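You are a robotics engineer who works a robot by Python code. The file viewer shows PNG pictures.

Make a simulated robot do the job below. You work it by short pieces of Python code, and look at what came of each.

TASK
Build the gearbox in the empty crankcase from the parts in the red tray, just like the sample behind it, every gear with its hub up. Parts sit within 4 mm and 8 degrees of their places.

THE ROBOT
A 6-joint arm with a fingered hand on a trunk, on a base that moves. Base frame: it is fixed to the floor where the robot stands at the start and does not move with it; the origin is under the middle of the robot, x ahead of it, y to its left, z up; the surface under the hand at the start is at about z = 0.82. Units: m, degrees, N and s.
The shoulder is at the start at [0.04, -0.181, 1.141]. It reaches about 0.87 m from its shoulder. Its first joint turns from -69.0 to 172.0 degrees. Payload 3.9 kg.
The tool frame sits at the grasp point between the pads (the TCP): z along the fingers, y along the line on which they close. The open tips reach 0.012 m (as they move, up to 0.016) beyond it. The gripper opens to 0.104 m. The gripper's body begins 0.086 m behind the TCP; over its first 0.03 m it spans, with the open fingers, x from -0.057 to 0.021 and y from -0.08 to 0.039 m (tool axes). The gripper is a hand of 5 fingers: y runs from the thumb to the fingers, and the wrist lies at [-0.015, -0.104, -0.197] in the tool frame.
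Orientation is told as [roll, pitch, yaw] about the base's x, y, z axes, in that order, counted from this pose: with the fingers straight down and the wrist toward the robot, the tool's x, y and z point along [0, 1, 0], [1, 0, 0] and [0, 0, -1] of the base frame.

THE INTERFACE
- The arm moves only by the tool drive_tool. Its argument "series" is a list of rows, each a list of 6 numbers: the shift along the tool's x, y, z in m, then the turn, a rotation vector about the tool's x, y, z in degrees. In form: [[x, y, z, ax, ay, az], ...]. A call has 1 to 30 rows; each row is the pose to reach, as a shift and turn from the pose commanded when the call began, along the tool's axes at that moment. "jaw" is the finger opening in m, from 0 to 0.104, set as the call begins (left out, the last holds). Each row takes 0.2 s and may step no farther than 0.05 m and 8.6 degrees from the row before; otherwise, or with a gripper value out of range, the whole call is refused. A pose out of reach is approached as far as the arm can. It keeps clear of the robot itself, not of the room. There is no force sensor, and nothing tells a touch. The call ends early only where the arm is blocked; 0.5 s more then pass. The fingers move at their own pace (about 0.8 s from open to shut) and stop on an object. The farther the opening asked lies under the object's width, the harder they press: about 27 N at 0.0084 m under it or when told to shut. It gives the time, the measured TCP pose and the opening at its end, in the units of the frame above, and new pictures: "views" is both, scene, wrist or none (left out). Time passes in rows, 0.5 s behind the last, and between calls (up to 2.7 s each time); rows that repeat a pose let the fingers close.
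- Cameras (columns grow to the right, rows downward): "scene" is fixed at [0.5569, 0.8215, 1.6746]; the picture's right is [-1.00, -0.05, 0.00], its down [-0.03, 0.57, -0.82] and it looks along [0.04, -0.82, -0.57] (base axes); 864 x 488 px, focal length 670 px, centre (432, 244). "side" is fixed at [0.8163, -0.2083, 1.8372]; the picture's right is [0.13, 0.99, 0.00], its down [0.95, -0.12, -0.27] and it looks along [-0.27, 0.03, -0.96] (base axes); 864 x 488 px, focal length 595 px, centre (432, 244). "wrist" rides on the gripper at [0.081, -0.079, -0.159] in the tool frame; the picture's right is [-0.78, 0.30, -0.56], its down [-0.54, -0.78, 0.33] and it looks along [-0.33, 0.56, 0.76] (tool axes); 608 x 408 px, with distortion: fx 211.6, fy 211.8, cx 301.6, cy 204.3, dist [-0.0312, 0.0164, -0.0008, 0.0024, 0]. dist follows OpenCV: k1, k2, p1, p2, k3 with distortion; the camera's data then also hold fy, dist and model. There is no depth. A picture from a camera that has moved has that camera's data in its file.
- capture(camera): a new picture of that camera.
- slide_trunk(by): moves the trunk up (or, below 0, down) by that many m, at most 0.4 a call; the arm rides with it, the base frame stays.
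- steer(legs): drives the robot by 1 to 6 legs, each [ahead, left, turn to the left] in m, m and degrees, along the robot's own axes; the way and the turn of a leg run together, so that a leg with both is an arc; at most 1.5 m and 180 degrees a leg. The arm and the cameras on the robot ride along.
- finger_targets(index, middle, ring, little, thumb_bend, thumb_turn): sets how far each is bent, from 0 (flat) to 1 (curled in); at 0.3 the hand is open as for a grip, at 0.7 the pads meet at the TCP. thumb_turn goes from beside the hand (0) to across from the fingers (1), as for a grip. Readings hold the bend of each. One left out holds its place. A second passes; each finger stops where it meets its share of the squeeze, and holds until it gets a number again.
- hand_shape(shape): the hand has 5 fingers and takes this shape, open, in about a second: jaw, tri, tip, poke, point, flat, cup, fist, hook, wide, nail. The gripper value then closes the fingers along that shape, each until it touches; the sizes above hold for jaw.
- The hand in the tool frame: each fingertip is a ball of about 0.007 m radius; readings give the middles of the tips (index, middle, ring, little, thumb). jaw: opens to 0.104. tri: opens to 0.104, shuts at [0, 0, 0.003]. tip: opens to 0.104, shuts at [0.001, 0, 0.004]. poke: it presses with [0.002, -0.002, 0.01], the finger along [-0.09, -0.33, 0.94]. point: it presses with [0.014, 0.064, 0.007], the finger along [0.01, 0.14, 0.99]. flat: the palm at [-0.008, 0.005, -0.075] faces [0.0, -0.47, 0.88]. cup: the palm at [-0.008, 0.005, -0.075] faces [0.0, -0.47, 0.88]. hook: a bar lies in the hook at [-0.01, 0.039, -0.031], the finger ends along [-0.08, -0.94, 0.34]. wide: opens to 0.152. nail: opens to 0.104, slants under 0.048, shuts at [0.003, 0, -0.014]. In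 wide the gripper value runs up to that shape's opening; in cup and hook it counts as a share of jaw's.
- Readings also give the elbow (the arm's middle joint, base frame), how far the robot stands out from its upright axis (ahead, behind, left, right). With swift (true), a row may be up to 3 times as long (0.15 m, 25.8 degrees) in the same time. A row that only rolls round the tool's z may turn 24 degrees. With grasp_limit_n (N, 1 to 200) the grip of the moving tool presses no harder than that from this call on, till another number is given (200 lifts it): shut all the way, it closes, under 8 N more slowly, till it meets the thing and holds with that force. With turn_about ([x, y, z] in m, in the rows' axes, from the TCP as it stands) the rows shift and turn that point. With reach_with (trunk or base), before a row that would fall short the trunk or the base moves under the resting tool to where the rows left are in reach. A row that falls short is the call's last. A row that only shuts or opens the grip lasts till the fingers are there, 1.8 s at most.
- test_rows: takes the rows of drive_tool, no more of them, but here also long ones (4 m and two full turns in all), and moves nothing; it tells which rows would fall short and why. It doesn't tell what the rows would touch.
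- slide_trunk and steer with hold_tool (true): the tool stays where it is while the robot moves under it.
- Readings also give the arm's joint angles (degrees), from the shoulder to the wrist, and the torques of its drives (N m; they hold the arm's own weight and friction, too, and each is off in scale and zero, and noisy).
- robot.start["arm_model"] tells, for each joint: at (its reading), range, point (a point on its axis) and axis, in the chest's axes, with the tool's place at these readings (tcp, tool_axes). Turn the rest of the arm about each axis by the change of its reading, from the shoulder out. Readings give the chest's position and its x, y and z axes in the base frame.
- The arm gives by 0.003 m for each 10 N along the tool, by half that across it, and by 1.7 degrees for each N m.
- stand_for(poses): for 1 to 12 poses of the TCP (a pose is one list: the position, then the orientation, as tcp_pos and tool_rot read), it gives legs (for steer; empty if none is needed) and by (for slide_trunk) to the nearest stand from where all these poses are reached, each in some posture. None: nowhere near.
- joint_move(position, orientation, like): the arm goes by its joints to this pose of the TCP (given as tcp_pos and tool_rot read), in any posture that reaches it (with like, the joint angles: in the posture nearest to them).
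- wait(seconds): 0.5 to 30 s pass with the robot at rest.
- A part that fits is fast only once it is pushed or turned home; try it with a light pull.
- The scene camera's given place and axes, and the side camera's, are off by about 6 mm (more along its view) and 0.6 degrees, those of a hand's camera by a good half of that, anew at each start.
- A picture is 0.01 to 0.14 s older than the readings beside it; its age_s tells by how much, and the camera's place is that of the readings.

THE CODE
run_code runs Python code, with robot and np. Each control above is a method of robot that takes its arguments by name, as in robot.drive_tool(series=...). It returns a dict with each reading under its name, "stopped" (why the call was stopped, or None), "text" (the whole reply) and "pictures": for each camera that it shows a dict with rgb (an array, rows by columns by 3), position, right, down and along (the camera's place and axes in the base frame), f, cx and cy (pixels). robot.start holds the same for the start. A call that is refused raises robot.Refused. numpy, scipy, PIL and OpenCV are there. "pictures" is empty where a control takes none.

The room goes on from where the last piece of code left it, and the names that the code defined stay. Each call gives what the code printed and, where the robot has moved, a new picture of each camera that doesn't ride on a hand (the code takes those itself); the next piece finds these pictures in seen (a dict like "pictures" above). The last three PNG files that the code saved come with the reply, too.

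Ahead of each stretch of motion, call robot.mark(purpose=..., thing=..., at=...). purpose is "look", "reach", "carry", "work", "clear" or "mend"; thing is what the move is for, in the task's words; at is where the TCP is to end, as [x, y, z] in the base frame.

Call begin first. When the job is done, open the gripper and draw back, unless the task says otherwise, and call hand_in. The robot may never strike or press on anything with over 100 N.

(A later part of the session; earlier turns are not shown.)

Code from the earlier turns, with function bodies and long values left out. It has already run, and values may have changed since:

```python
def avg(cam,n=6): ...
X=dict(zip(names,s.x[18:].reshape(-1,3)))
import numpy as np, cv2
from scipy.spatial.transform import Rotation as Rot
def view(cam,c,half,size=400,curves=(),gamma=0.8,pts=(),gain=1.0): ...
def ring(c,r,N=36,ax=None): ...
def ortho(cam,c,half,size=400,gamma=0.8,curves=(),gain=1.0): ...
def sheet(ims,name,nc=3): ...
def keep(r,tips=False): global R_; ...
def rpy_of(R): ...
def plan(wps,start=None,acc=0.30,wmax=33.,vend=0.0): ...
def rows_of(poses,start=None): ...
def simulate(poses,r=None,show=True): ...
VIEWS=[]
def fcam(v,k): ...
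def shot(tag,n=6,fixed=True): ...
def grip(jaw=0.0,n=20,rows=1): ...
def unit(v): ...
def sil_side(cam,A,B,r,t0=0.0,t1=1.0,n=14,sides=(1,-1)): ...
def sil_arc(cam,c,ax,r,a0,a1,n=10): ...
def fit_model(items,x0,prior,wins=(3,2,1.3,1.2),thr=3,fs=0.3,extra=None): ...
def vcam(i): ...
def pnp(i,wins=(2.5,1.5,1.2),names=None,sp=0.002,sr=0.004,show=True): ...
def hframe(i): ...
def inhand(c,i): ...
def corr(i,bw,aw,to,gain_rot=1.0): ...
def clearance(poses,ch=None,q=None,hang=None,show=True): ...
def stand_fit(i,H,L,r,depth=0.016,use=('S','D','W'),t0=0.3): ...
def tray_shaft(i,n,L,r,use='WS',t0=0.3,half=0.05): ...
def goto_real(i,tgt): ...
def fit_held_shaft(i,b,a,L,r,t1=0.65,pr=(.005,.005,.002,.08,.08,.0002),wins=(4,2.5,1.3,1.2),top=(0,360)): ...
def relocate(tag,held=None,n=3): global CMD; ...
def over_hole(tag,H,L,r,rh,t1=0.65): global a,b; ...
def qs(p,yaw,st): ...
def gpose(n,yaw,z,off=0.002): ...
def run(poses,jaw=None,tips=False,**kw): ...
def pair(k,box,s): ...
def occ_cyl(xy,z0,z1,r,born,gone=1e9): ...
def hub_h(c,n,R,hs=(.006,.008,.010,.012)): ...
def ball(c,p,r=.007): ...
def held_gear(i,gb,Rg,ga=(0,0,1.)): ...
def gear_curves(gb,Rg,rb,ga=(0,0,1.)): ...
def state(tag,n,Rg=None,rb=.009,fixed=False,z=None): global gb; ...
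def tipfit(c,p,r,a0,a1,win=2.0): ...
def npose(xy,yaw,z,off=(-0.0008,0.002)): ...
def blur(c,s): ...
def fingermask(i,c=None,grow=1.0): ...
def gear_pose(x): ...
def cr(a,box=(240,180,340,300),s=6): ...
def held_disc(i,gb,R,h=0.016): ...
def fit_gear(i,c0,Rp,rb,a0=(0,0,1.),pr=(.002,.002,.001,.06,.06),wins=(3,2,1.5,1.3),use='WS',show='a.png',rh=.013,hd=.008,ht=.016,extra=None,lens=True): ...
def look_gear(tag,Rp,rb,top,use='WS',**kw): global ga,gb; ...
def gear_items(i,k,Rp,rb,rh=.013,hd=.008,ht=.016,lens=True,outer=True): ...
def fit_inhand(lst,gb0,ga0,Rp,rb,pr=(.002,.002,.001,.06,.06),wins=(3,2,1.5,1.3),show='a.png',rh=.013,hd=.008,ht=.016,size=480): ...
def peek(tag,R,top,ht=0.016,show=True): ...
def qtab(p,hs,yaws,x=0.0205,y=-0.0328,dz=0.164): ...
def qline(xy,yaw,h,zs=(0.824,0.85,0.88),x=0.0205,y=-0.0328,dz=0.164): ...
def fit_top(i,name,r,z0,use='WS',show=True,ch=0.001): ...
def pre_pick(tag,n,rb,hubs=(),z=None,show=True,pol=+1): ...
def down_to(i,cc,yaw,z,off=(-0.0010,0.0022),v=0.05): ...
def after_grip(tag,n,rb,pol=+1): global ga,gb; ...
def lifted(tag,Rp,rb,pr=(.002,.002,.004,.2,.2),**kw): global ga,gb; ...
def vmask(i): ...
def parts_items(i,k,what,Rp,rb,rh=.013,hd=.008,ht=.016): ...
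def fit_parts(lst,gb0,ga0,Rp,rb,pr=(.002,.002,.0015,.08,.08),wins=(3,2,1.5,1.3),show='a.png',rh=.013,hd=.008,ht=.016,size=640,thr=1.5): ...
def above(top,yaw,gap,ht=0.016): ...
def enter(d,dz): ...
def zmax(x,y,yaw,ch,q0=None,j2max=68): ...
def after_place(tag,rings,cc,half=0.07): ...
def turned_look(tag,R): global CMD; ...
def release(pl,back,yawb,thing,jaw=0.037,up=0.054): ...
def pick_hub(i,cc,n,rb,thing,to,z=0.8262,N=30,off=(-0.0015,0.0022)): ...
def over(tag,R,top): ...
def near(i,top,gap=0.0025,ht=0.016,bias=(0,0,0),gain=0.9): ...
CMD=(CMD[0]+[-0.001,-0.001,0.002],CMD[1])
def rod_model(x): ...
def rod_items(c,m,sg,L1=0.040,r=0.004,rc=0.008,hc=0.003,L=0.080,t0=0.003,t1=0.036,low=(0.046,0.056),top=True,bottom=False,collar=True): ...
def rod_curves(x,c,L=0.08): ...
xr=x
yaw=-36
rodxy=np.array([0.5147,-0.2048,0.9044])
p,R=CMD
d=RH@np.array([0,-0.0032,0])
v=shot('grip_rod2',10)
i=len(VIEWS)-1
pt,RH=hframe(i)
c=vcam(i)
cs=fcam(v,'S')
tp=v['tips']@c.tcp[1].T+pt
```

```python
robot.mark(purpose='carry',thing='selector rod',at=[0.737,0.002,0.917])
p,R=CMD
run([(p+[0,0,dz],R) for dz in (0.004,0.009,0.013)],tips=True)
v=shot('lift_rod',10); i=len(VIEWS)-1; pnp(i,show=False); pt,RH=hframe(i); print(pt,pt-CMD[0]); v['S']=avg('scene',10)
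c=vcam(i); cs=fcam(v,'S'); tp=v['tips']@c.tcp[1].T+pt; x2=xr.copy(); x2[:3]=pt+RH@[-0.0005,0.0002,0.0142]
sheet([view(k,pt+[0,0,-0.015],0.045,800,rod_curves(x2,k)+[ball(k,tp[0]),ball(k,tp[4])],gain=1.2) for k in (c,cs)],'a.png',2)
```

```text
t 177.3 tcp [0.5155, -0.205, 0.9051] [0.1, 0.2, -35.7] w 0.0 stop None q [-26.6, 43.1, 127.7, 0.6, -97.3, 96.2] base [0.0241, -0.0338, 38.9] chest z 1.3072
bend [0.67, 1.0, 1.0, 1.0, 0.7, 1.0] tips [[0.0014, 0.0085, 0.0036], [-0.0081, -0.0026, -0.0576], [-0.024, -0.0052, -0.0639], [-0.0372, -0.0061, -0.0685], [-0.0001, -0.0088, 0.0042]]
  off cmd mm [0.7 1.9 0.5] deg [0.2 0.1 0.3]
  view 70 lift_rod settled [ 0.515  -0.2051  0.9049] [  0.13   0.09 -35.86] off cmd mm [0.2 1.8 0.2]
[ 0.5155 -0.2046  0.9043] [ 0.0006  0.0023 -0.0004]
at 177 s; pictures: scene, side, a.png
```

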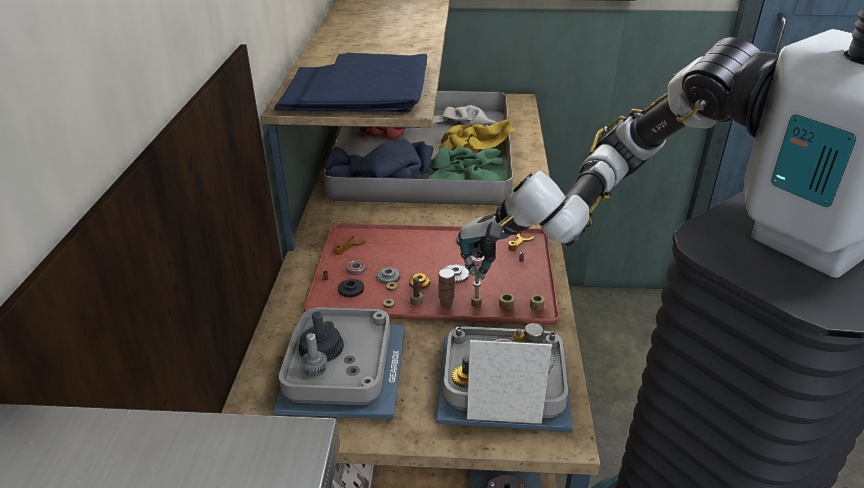

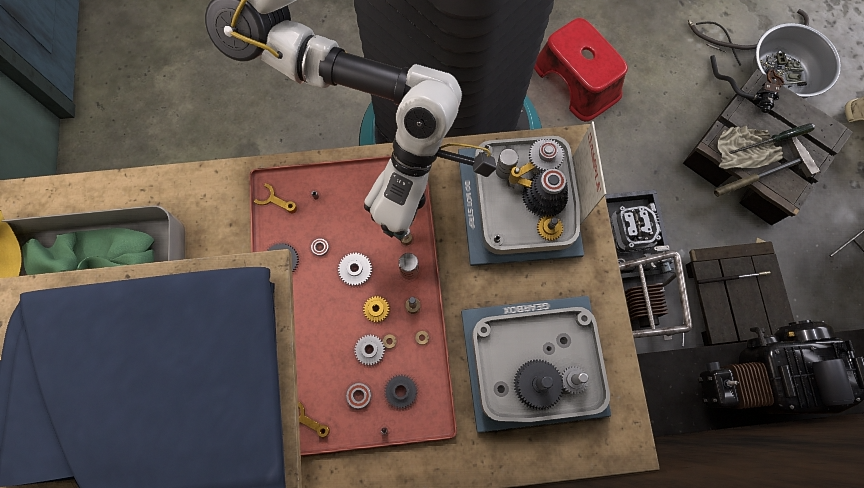

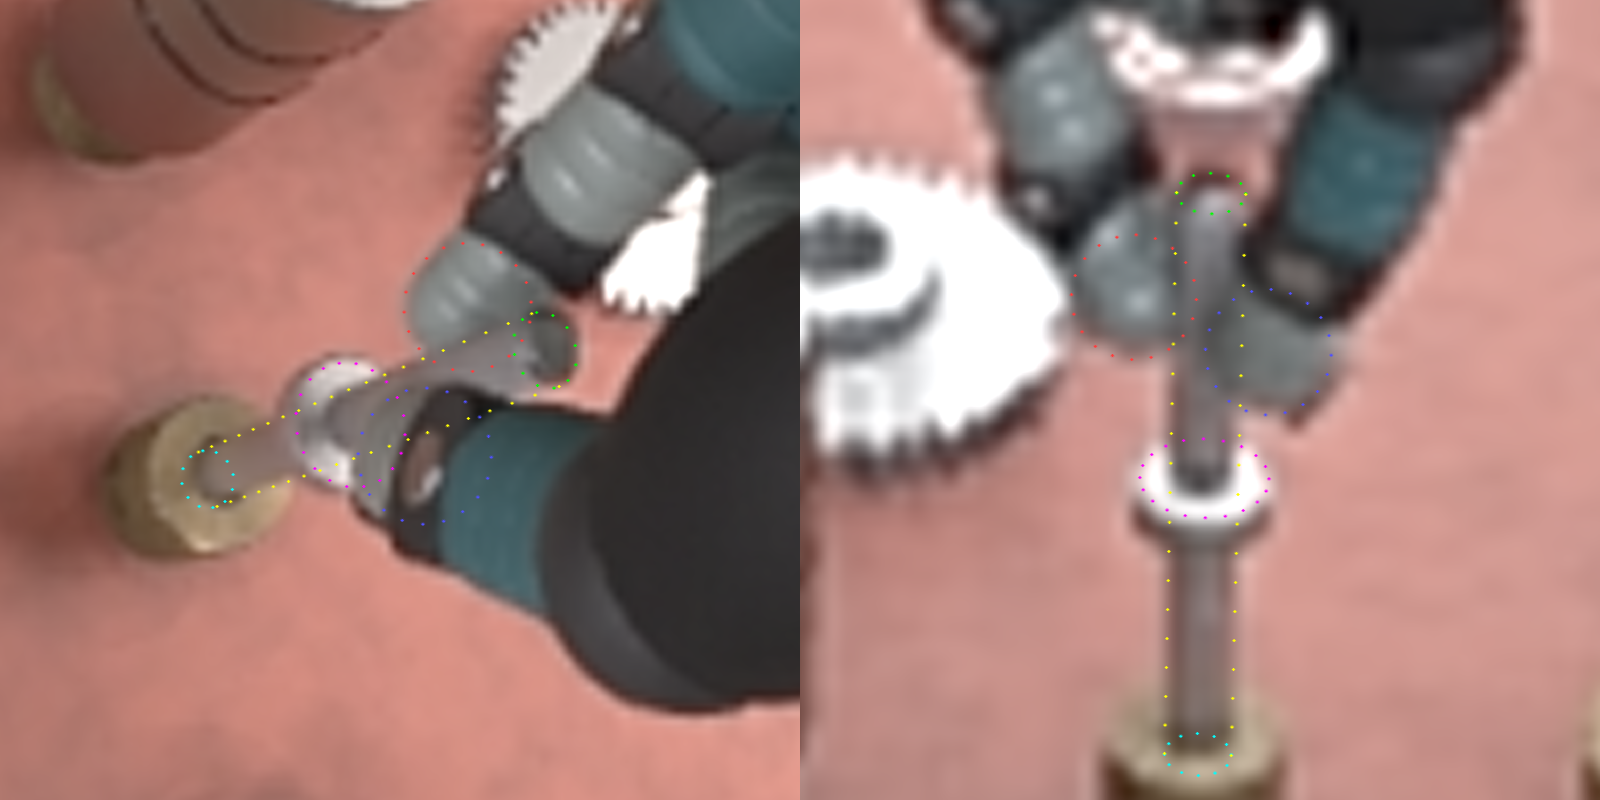

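```python
p,R=CMD
tg=np.array([X['h_rod'][0]+0.001,X['h_rod'][1],0.8653+0.067+0.008])
P=plan([(p+[0,0,0.020],R,0.05,0.008),([0.545,-0.158,0.945],-30,0.10,0.03),([0.66,-0.075,0.972],-17,0.14,0.05),(tg+[0,0,0.024],-10,0.12,0.012),(tg,-10,0.03)],acc=0.18)
clearance(P); simulate(P); t=robot.test_rows(series=rows_of(P[:30])); print(t['text'][:60]); assert 'every row' in t['text']
run(P,tips=True)
def rod_look(tag,xh,L=0.081,use='WS',pr=(.002,.002,.0015,.06,.06,.0002,.0002,.0005,.002),wins=(4,3,2,1.3,1.2)):
    """xh: the rod's top and axis in the hand frame (with the shape numbers)"""
    v=shot(tag,10); i=len(VIEWS)-1; v['S']=avg('scene',10); pt,RH=hframe(i); t,a=rod_model(xh)
    v['held']=[np.vstack([ring(pt+RH@t,0.007,10),ring(pt+RH@(t-0.04*a),0.011,10),ring(pt+RH@(t-L*a),0.007,10)])]; pnp(i,show=False); pt,RH=hframe(i)
    it=[];cams=[]
    for k in use:
        c=vcam(i) if k=='W' else fcam(v,k); m=fingermask(i,c,0.95); c=inhand(c,i); cams.append(c)
        it+=rod_items(c,m,0.25 if k=='W' else 0.35,L=L,low=(0.048,L-0.003),bottom=True,top=(k=='W'))
        cams[-1].n=len(it)
    x,sd,st,E=fit_model(it,xh,pr,wins=wins,thr=2.5); t,a=rod_model(x); b=pt+RH@(t-(L+x[8])*a)
    print('  real',np.round(pt,4),'-cmd',np.round((pt-CMD[0])*1000,1),'in hand',np.round(t*1000,1),'tilt',np.round(np.degrees(x[3:5]),2),'shape',np.round(x[5:]*1000,2),'sd',np.round(sd[:3]*1000,2),np.round(np.degrees(sd[3:5]),2))
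    print('  bottom-hole mm',np.round((b-X['h_rod'])*1000,2),'axis',np.round(np.degrees(RH@a)[:2],2),'torq',R_['joint torques'])
    ims=[];n0=0
    for c in cams:
        ims.append(view(c,t-0.045*a,0.052,800,rod_curves(x,c,L)+[(ring(X['h_rod'],0.004,16)-pt)@RH],gain=1.2,pts=np.vstack(E[n0:c.n]))); n0=c.n
    sheet(ims,'a.png',len(ims)); return i,x
xh=np.array([-0.0003,0.0003,0.0142,0,0,-0.0002,-0.0004,0,0])
i,xh1=rod_look('rod_over',xh)
```

```text
rows 19 err 0.0 qmin [ -29.   15.   72.  -13. -104.   42.] qmax [ 34.  49. 130.   5. -79. 101.] qend [ 33.  15.  72. -13. -79.  43.] near {}
rows 19 err 0.0 qmin [ -29.   15.   72.  -13. -104.   42.] qmax [ 34.  49. 130.   5. -79. 101.] step 9.0 elbow zmin 1.017
every row is in reach
fingertips at the last pose, as now be
t 182.1 tcp [0.7385, 0.0016, 0.9406] [-0.1, -0.2, -9.9] w 0.0012 stop None q [33.1, 14.5, 73.3, -13.1, -79.2, 43.1] base [0.0241, -0.0338, 38.9] chest z 1.3083
bend [0.67, 0.97, 0.99, 1.0, 0.69, 1.0] tips [[0.001, 0.009, 0.0041], [-0.0074, -0.0044, -0.0539], [-0.0257, -0.0063, -0.0618], [-0.0349, -0.007, -0.0667], [0.0009, -0.0101, 0.0025]]
  off cmd mm [ 0.5 -0.2  0.3] deg [-0.13 -0.18  0.1 ]
  view 71 rod_over settled [0.7384 0.0034 0.9388] [-0.21 -0.08 -9.97] off cmd mm [ 0.4  1.6 -1.5]
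  real [0.7383 0.0028 0.9391] -cmd [ 0.3  1.  -1.2] in hand [ 1.8 -0.8 13.6] tilt [3.7  0.31] shape [ 0.01 -0.96 -1.01 -0.35] sd [0.35 0.36 0.58] [0.36 0.34]
  bottom-hole mm [-2.11  0.11  6.98] axis [ 3.54 -0.13] torq [17.25, 5.28, -0.75, 7.56, -1.28, 0.53, 0.07]
at 182 s; pictures: scene, side, a.png
```

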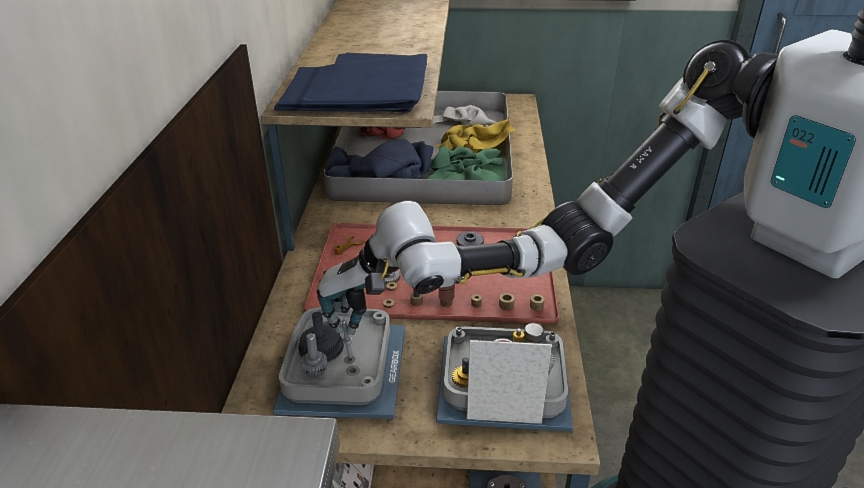

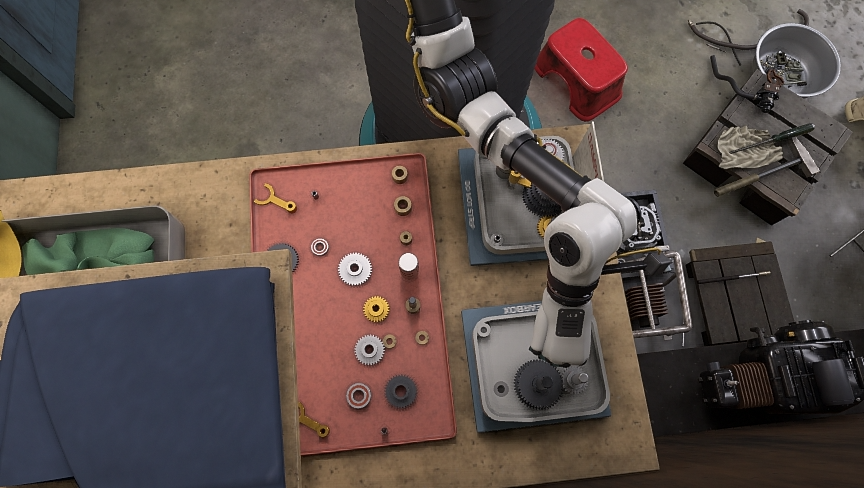

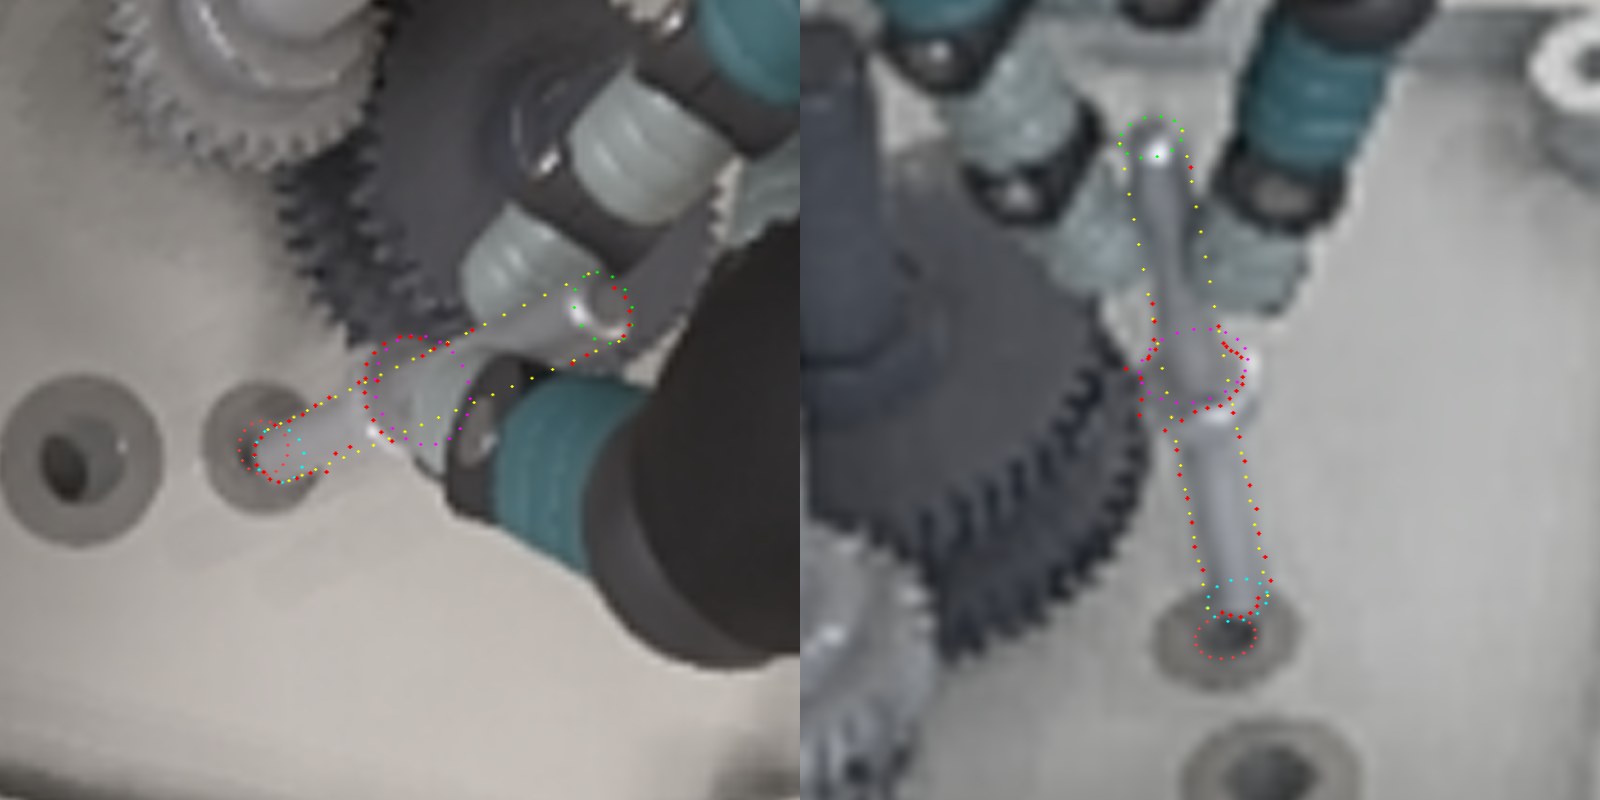

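```python
xh=xh1.copy(); xh[5:8]=[-0.0001,-0.0004,-0.0003]
t,a=rod_model(xh1); pt,RH=hframe(i); L=0.081+xh1[8]
pc,Rc=corr(i,pt+RH@(t-L*a),RH@a,X['h_rod']+[0,0,0.0025],1.0); print(pc-CMD[0],rpy_of(Rc))
run(plan([(pc+[0,0,0.003],Rc,0.03,0.002),(pc,Rc,0.02)]),tips=True)
i,xh1=rod_look('rod_near',xh,wins=(2,1.3,1.2))
```

```text
[-0.002   0.     -0.0044] [  0.4911  -3.503  -10.015 ]
t 183.0 tcp [0.7352, 0.0017, 0.936] [0.6, -3.4, -10.0] w 0.0001 stop None q [30.1, 14.1, 75.9, -15.3, -76.4, 44.8] base [0.0241, -0.0338, 38.9] chest z 1.3083
bend [0.67, 0.97, 0.99, 1.0, 0.7, 1.0] tips [[0.001, 0.009, 0.0041], [-0.0074, -0.0044, -0.0539], [-0.0255, -0.0065, -0.0608], [-0.0349, -0.007, -0.0667], [0.0001, -0.0087, 0.0041]]
  off cmd mm [-0.8 -0.1  0.1] deg [0.12 0.08 0.02]
  view 72 rod_near settled [0.736  0.0007 0.9354] [  0.54  -3.3  -10.04] off cmd mm [ 0.1 -1.1 -0.5]
  real [0.7353 0.0014 0.9348] -cmd [-0.7 -0.5 -1.1] in hand [ 1.5 -1.1 12.8] tilt [2.12 0.84] shape [-0.05 -0.85 -1.21 -0.28] sd [0.32 0.37 0.56] [0.32 0.33]
  bottom-hole mm [ 0.62 -2.37  1.76] axis [-1.26  0.45] torq [17.29, 5.3, -0.65, 7.69, -1.21, 0.65, 0.07]
at 183 s; pictures: scene, side, a.png
```

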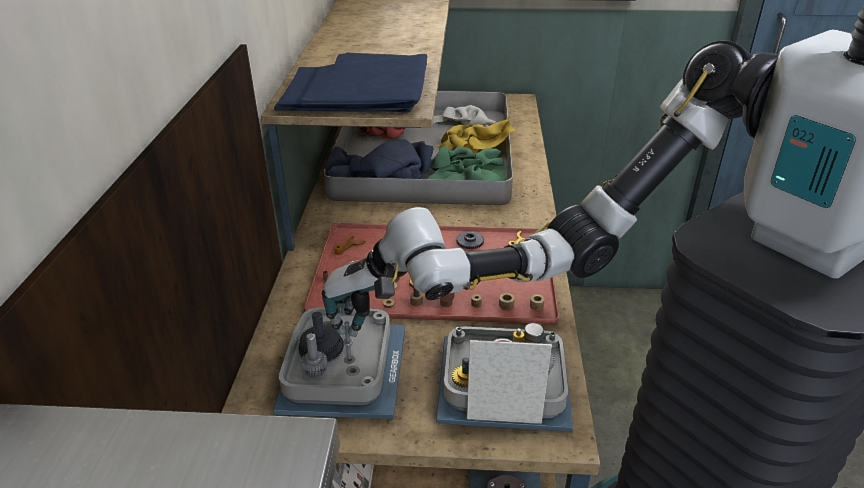

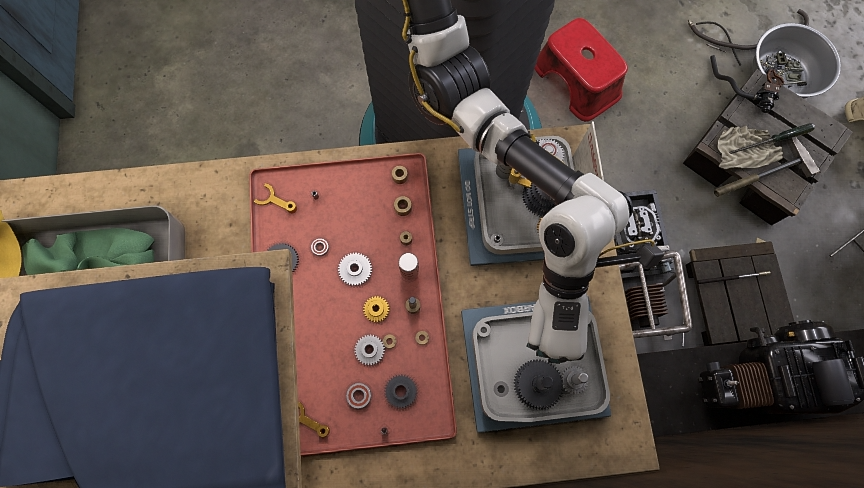

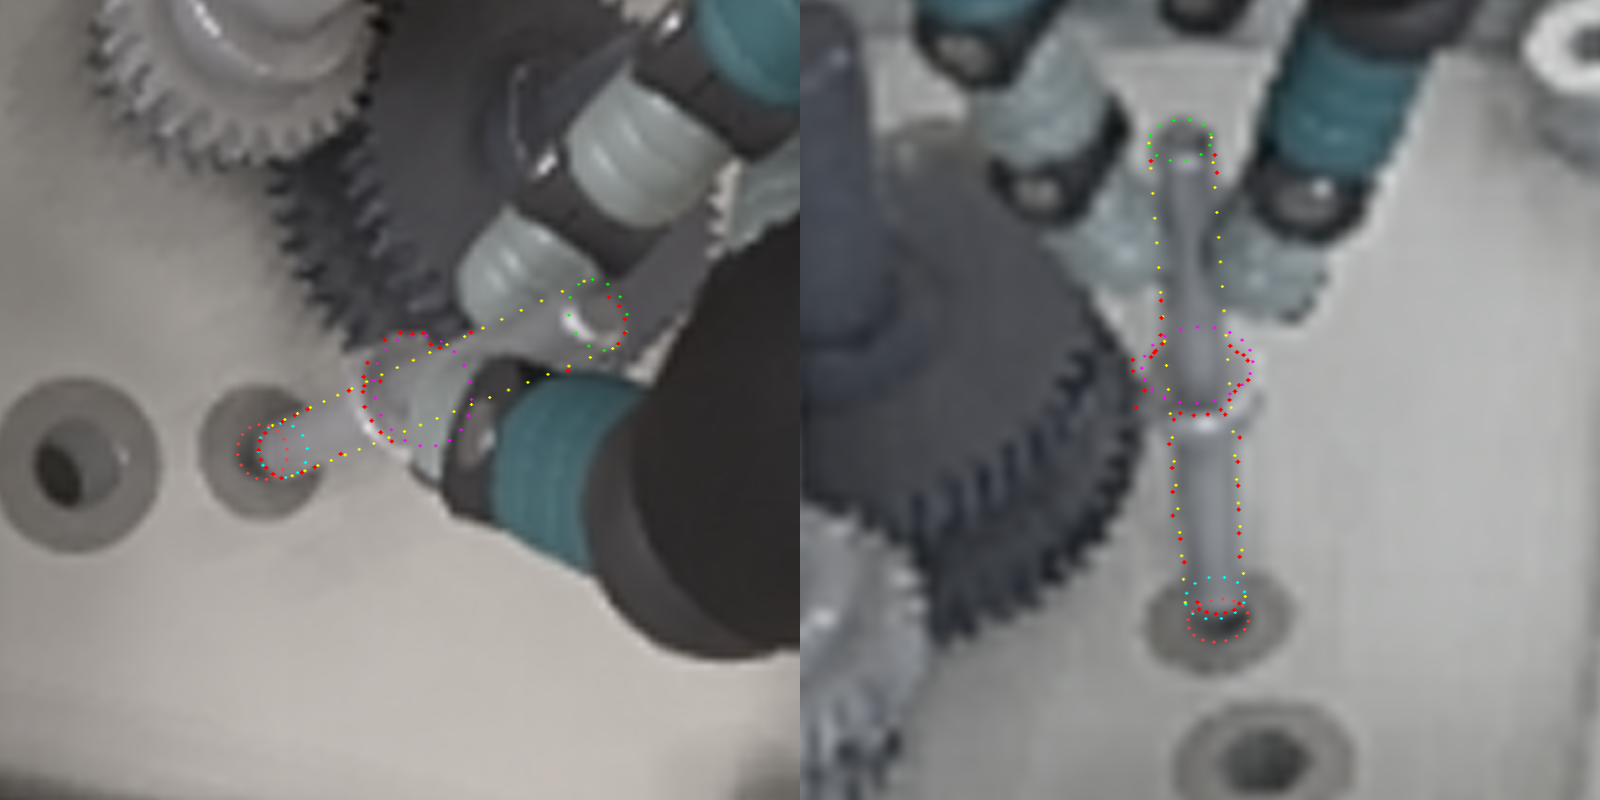

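```python
enter((-0.0003,0.0015),0.0075)
i,xh2=rod_look('rod_enter',xh1,wins=(2.5,1.3,1.2)); print(R_['fingertips'])
```

```text
t 183.8 tcp [0.7348, 0.0023, 0.93] [0.6, -3.4, -10.0] w 0.0001 stop None q [29.8, 13.7, 75.2, -15.8, -75.5, 45.3] base [0.0241, -0.0338, 38.9] chest z 1.3082
  off cmd mm [-0.9 -1.   1.6] deg [0.12 0.08 0.02]
  view 73 rod_enter settled [0.7347 0.0028 0.9278] [ 0.55 -3.34 -9.98] off cmd mm [-0.9 -0.6 -0.6]
  real [0.7343 0.0031 0.9284] -cmd [-1.3 -0.3  0. ] in hand [ 1.3 -1.4 12.5] tilt [1.44 0.22] shape [-0.2  -1.05 -1.14  2.19] sd [0.32 0.36 0.56] [0.31 0.33]
  bottom-hole mm [ 0.55 -0.23 -7.41] axis [-2.05 -0.05] torq [17.19, 4.72, -0.63, 7.12, -1.38, 0.73, 0.1]
[[0.001, 0.009, 0.0041], [-0.0074, -0.0044, -0.0539], [-0.0255, -0.0065, -0.0608], [-0.0349, -0.007, -0.0667], [0.0001, -0.0087, 0.0041]]
at 184 s; pictures: scene, side, a.png
```

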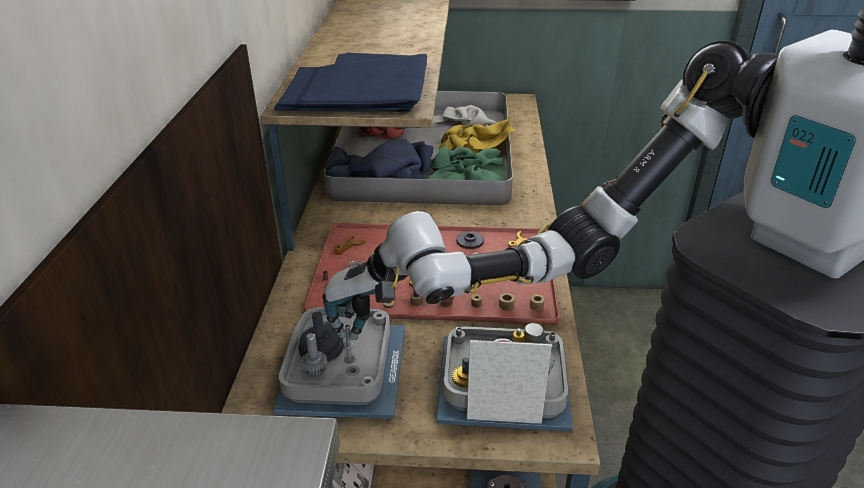

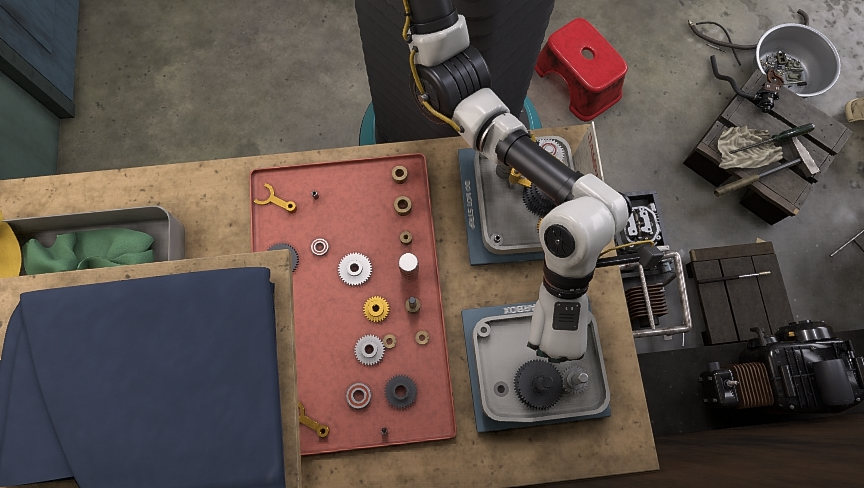

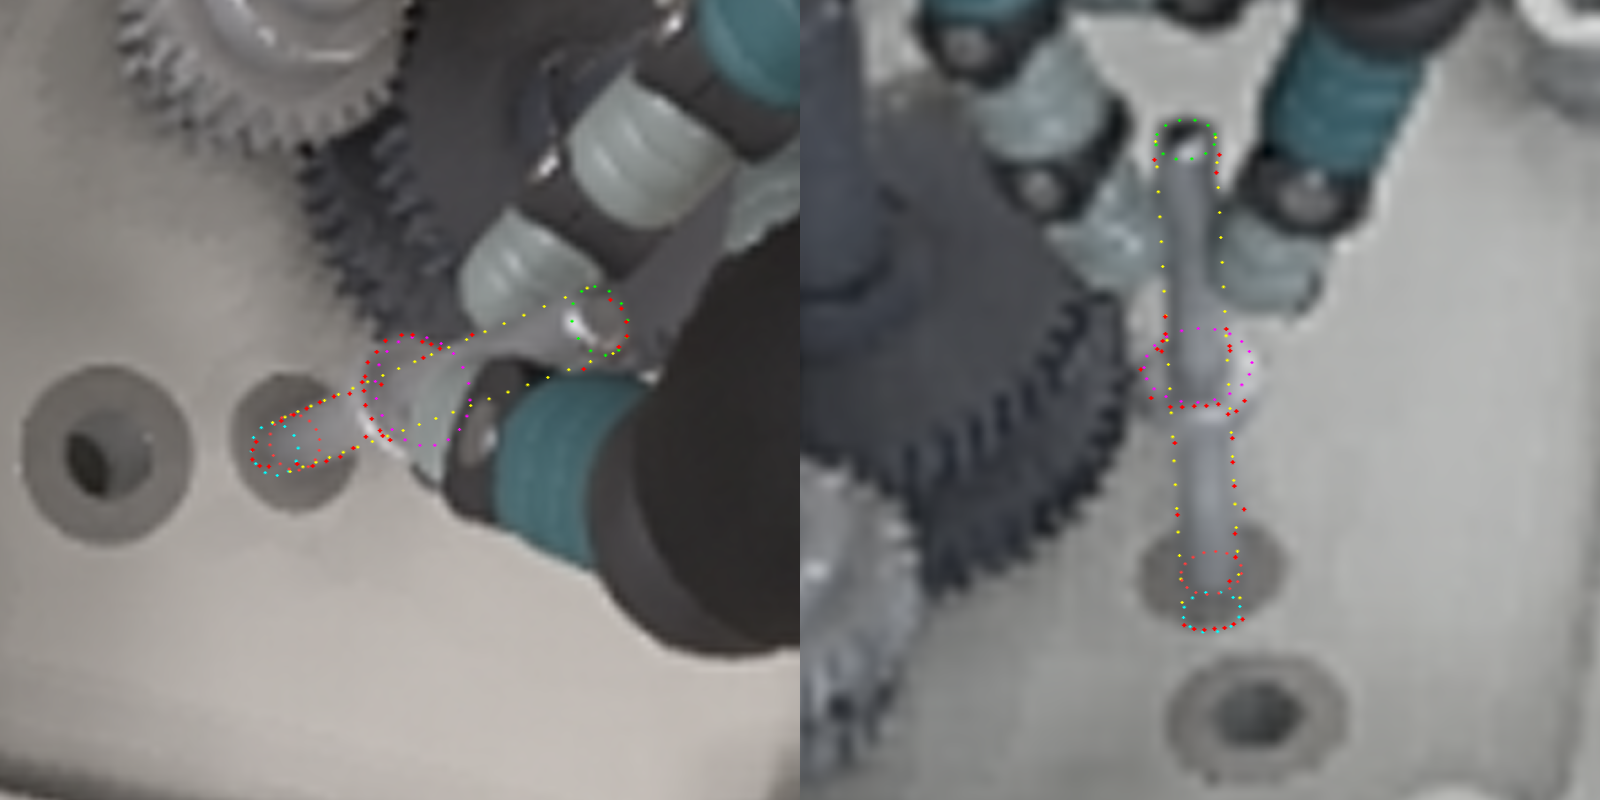

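```python
p,R=CMD
run([(p+[0.0010,0,-0.003],R),(p+[0.0018,0,-0.007],R),(p+[0.002,0,-0.0105],R),(p+[0.002,0,-0.0135],R)],tips=True)
v=shot('rod_home',10); i=len(VIEWS)-1; v['S']=avg('scene',10); pt,RH=hframe(i); v['held']=[np.vstack([ring(X['h_rod'],0.006,10),ring(X['h_rod']+[0,0,0.024],0.011,10),ring(X['h_rod']+[0,0,0.066],0.007,10)])]; pnp(i,show=False); pt,RH=hframe(i)
print(pt,pt-CMD[0],R_['joint torques'])
def rod_stand(i,use='WS',top0=0.930,hand=True):
    v=VIEWS[i]; it=[];cams=[];ns=[]
    for k in use:
        c=vcam(i) if k=='W' else fcam(v,k); m=fingermask(i,c,0.95); cams.append(c)
        it+=rod_items(c,m,0.25 if k=='W' else 0.35,low=(0.048,0.062)); ns.append(len(it))
    x,sd,st,E=fit_model(it,[*X['h_rod'][:2],top0,0,0,-0.0002,-0.0007,-0.0003,0],[.002,.002,.002,.03,.03,.0002,.0002,.0004,.001],wins=(3,2,1.3,1.2),thr=2.5,extra=lambda x:(np.array([x[0]-x[3]*(x[2]-0.858),x[1]-x[4]*(x[2]-0.858)])-X['h_rod'][:2])/0.0004)
    print('  rod top',np.round(x[:3],4),'off',np.round((x[:2]-X['h_rod'][:2])*1000,2),'tilt',np.round(np.degrees(x[3:5]),2),'sd',np.round(sd[:3]*1000,2))
    sheet([view(c,x[:3]-[0,0,.03],0.045,640,rod_curves(x,c,0.064),gain=1.2,pts=np.vstack(E[a:b])) for c,a,b in zip(cams,[0]+ns,ns)],'a.png',len(cams)); return x
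x=rod_stand(i)
```

```text
t 184.9 tcp [0.7371, 0.0045, 0.9171] [0.6, -3.5, -10.0] w 0.0001 stop None q [29.9, 13.5, 72.7, -16.2, -73.1, 46.0] base [0.0241, -0.0338, 38.9] chest z 1.3081
bend [0.67, 0.97, 0.99, 1.0, 0.7, 1.0] tips [[0.001, 0.009, 0.0041], [-0.0074, -0.0044, -0.0539], [-0.0255, -0.0065, -0.0608], [-0.0349, -0.007, -0.0667], [0.0001, -0.0087, 0.0041]]
  off cmd mm [-0.6  1.2  2.2] deg [ 0.11 -0.02  0.02]
  view 74 rod_home settled [0.7383 0.0034 0.9162] [ 0.54 -3.39 -9.91] off cmd mm [0.6 0.1 1.3]
[0.7374 0.0037 0.916 ] [-0.0002  0.0004  0.0011] [16.77, 4.94, -0.66, 6.3, -1.03, 0.53, 0.05]
  rod top [0.7377 0.0034 0.9312] off [0.75 1.59] tilt [-0.12  1.28] sd [0.27 0.39 0.47]
at 185 s; pictures: scene, side, a.png
```

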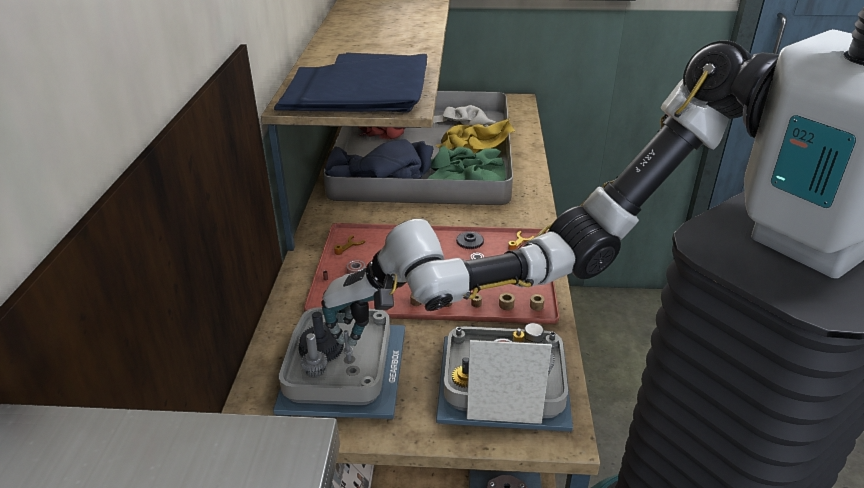

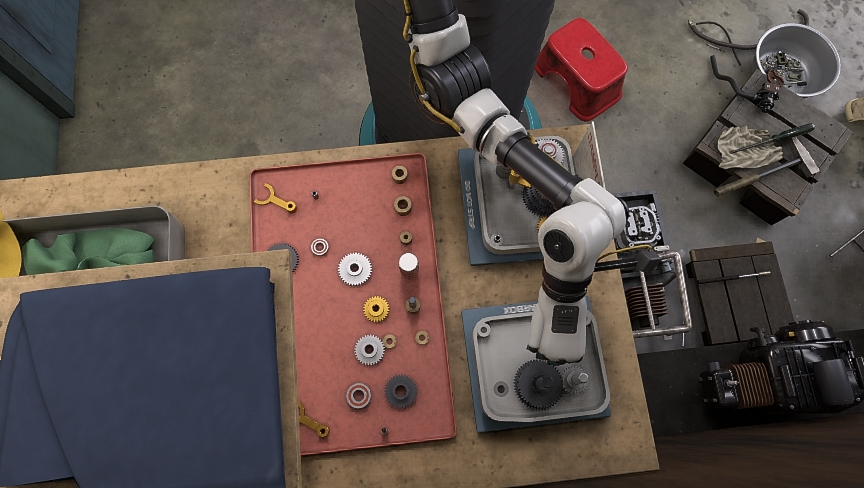

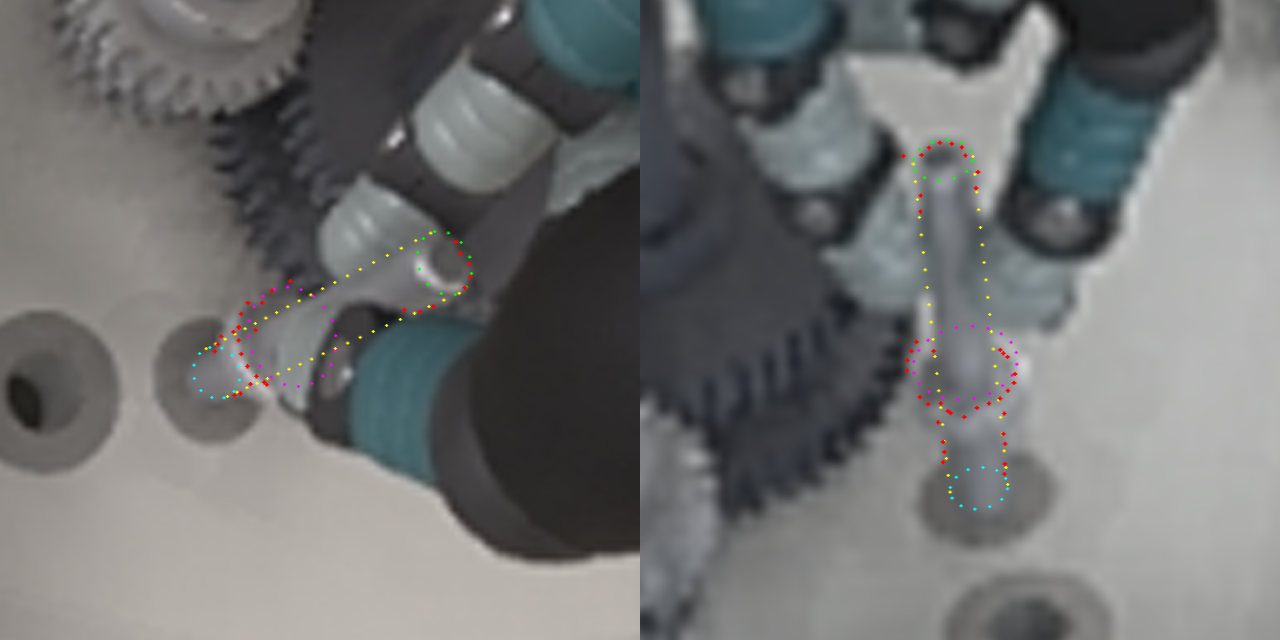

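```python
ims=[]
for n,vs in (('fk2',[(37,'W'),(59,'W'),(74,'S')]),('fk1',[(59,'W'),(74,'D'),(74,'S')])):
    for j,k in vs:
        c=vcam(j) if k=='W' else fcam(VIEWS[j],k)
        ims.append(ortho(c,np.r_[X[n][:2]+[-0.015,-0.03],0.8267],0.055,550,gain=1.2))
sheet(ims,'a.png',3)
c=vcam(37); sheet([view(c,X['fk2']+[-0.017,-0.03,-0.01],0.05,900,[],gain=1.4)],'b.png',1)
```

```text
at 185 s; pictures: a.png, b.png
```

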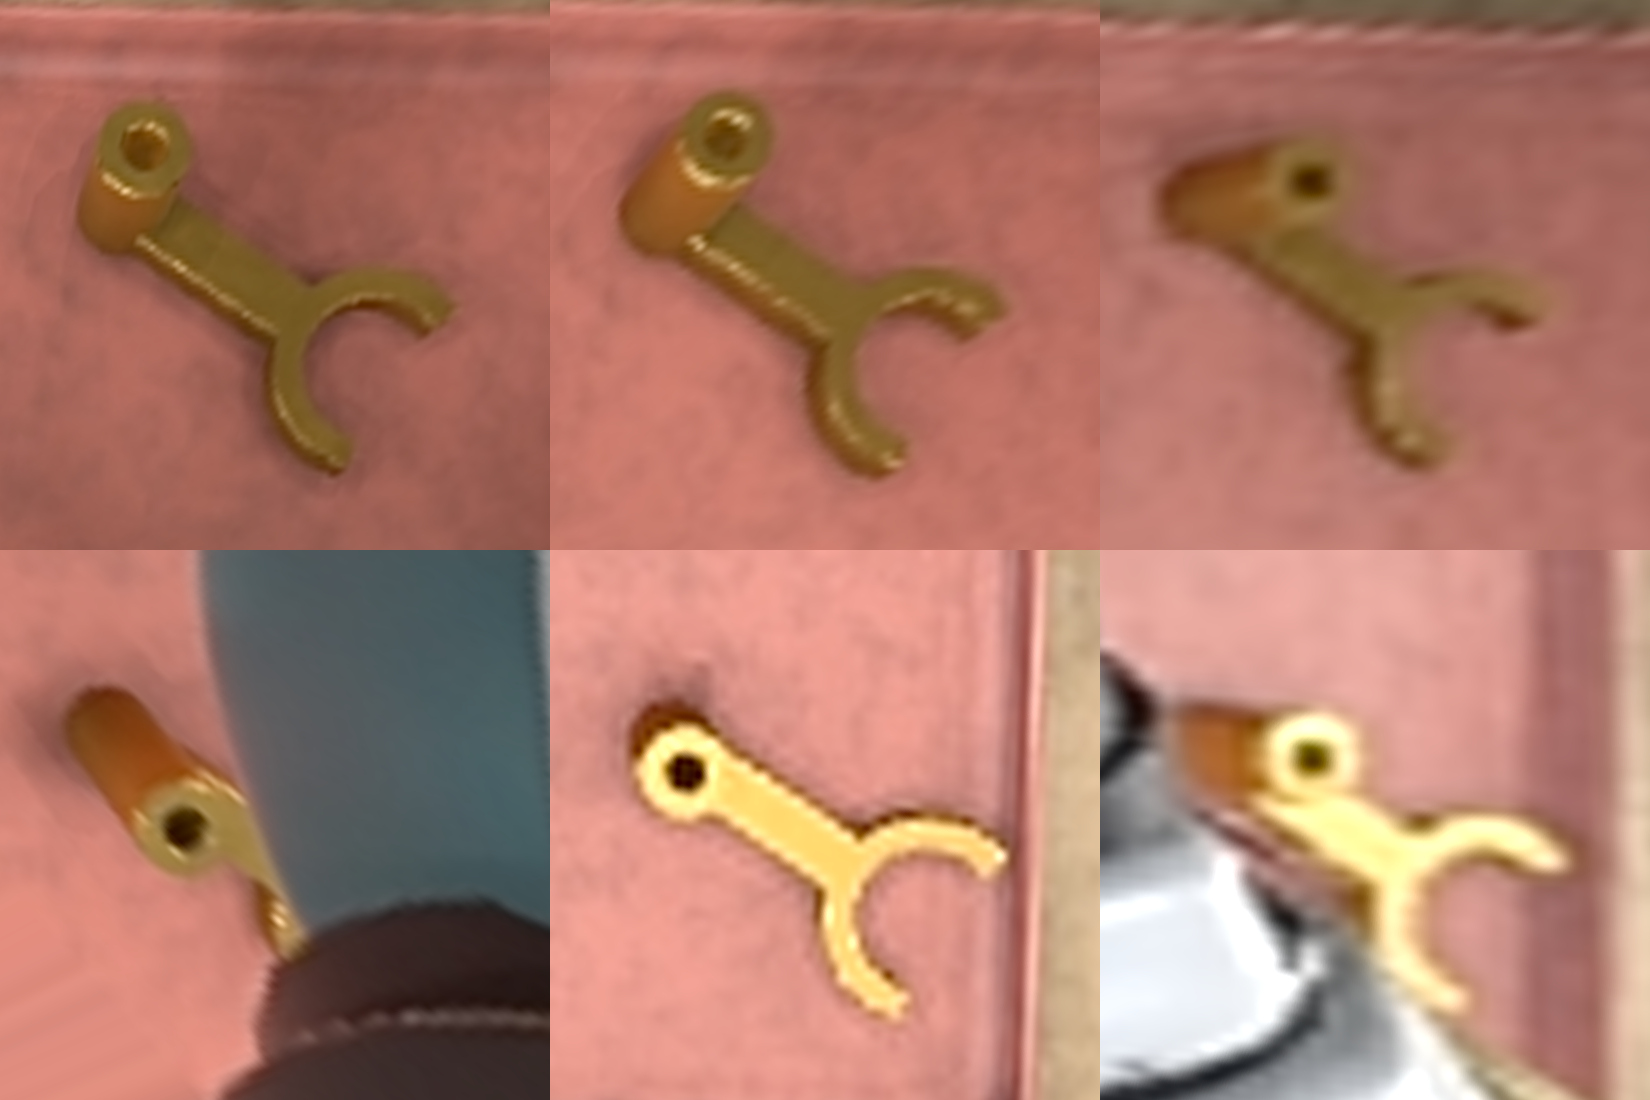

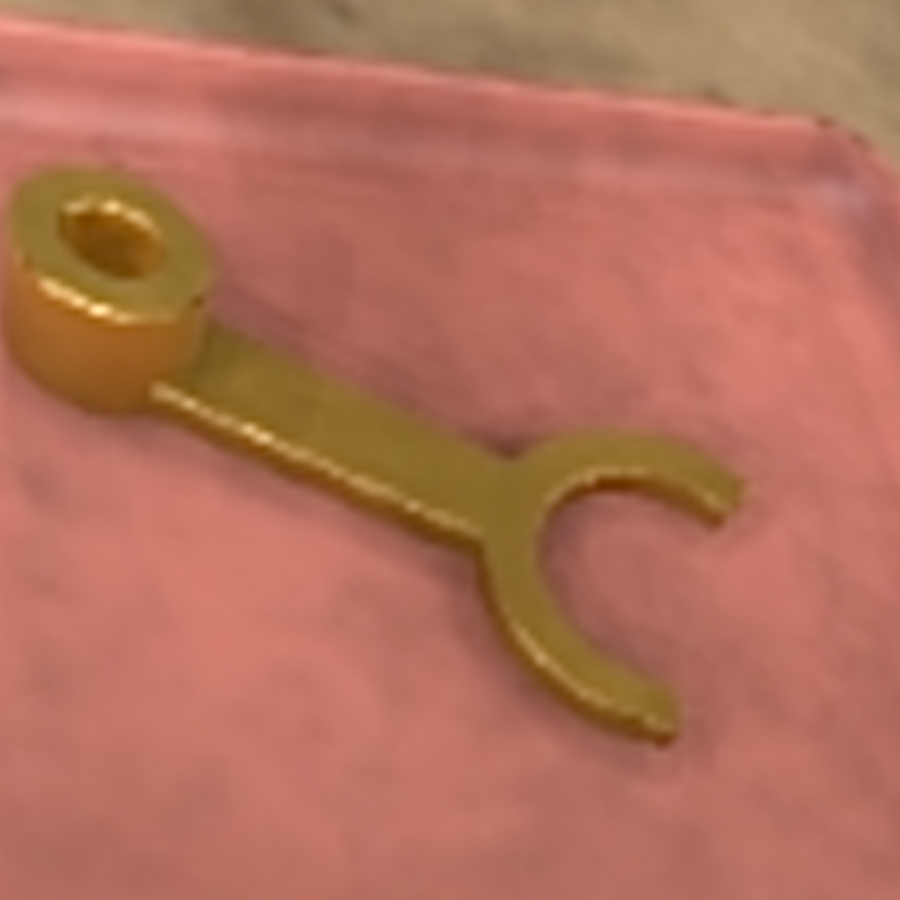

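```python
FK=dict(D=0.0603,ri=0.0148,ro=0.0208,w=0.006,rb=0.009,t=0.004,end=100.)
def fork_R(x): 
    a=unit([x[3],x[4],1.]); k=np.cross([0,0,1.],a); return Rot.from_rotvec(k).as_matrix()@Rot.from_euler('z',x[5]).as_matrix()
def fork_outline(x):
    """outline of the arm in the fork's frame (origin: the boss's top): points, tangents, outward normals"""
    D=FK['D']+x[7]; ri=FK['ri']+x[8]; ro=FK['ro']+x[9]; w=FK['w']+x[10]; P=[];T=[];O=[]
    for s in (1,-1):
        for u in np.linspace(0.014,D-ro-0.002,7): P.append([u,s*w,0]);T.append([1,0,0]);O.append([0,s,0])
        for a in np.radians(np.linspace(26,FK['end']-8,8)): o=np.array([-np.cos(a),s*np.sin(a),0]); P.append([D,0,0]+ro*o);T.append([np.sin(a),s*np.cos(a),0]);O.append(o)
        for a in np.radians(np.linspace(6,FK['end']-8,8)): o=np.array([-np.cos(a),s*np.sin(a),0]); P.append([D,0,0]+ri*o);T.append([np.sin(a),s*np.cos(a),0]);O.append(-o)
    return np.array(P,float),np.array(T,float),np.array(O,float)
def fork_sil(x,c):
    P,T,O=fork_outline(x); R=fork_R(x); b=np.array(x[:3]); a=R[:,2]; P=b+P@R.T+a*(-0.016+x[6]); T=T@R.T; O=O@R.T
    if not hasattr(c,'fk_near'): c.fk_near=((c.pos-P)*O).sum(1)>0
    return P+a*np.where(c.fk_near,0.0002,FK['t']-0.0002)[:,None],T,O
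YW=[0.0,0.7,-0.7]
def fork_items(c,m,sg,pol=0,wt=None,boss=True):
    c=c.copy(); c.__dict__.pop('fk_near',None); A=lambda x:fork_R(x)[:,2]; B=lambda x:np.array(x[:3])
    it=[(c,m,fork_sil,pol,wt,sg)]
    if boss:
        it.append((c,m,lambda x,c:sil_arc(c,B(x),A(x),0.0042,-175,175,16),0,None,sg*1.3))
        it.append((c,m,lambda x,c:sil_side(c,B(x)-0.001*A(x),B(x)-0.015*A(x),FK['rb']+x[11],n=6),pol,wt,sg))
        it.append((c,m,lambda x,c:sil_arc(c,B(x)-0.0003*A(x),A(x),FK['rb']+x[11],100,260,9),pol,wt,sg))
        it.append((c,m,lambda x,c:sil_arc(c,B(x)-0.0157*A(x),A(x),FK['rb']+x[11],-80,80,9),pol,wt,sg))
    return it
def fork_curves(x):
    P,T,O=fork_outline(x); R=fork_R(x); b=np.array(x[:3]); a=R[:,2]; Q=b+P@R.T+a*(-0.016+x[6])
    return [Q+a*FK['t'],ring(b,FK['rb'],20,a),ring(b,0.004,12,a),Q,ring(b-0.016*a,FK['rb'],20,a)]
def fork_fit(cams,x0,pr,wins=(3,2,1.3,1.2),show='a.png',size=550,extra=()):
    it=[];ns=[]
    for c,m,sg,pol,wt in cams: it+=fork_items(c,m,sg,pol,wt); ns.append(len(it))
    x,sd,st,E=fit_model(it,x0,pr,wins=wins,thr=2.0)
    print('  boss top',np.round(x[:3],4),'tilt',np.round(np.degrees(x[3:5]),2),'dir',round(np.degrees(x[5]),2),'shape mm',np.round(x[6:]*1000,2),'sd',np.round(sd[:3]*1000,2),np.round(np.degrees(sd[3:6]),2),np.round(sd[6:]*1000,2))
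    if show: sheet([view(c[0],x[:3]+fork_R(x)@[0.028,0,-0.01],0.05,size,fork_curves(x)+list(extra),gain=1.3,pts=np.vstack(E[a:b])) for c,a,b in zip(cams,[0]+ns,ns)],show,min(3,len(cams)))
    return x
pr=[.001,.001,.0003,.002,.002,.05,.004,.002,.001,.001,.001,.001]
xf2=fork_fit([(vcam(37),None,.25,1,YW),(vcam(59),None,.25,1,YW),(fcam(VIEWS[74],'S'),None,.35,1,YW)],[*X['fk2'],0,0,np.radians(-123.7),0,0,0,0,0,0],pr)
xf1=fork_fit([(fcam(VIEWS[50],'D'),None,.3,1,YW),(fcam(VIEWS[50],'S'),None,.35,1,YW),(vcam(59),vmask(59),.25,1,YW)],[*X['fk1'],0,0,np.radians(-124.5),0,0,0,0,0,0],pr,show='b.png')
```

```text
boss top [ 0.8175 -0.3738  0.8384] tilt [ 0.   -0.02] dir -124.98 shape mm [-2.73 -0.46  4.48  0.    0.   -1.2 ] sd [0.21 0.16 0.22] [0.11 0.11 0.49] [0.45 0.38 0.44 1.   1.   0.26]
  boss top [ 0.4314 -0.4015  0.8385] tilt [-0.   -0.01] dir -124.58 shape mm [-1.92 -1.01  4.37  2.03  0.   -5.48] sd [0.18 0.14 0.15] [0.11 0.11 0.24] [0.5  0.67 0.37 0.68 1.   0.09]
at 185 s; pictures: a.png, b.png
```

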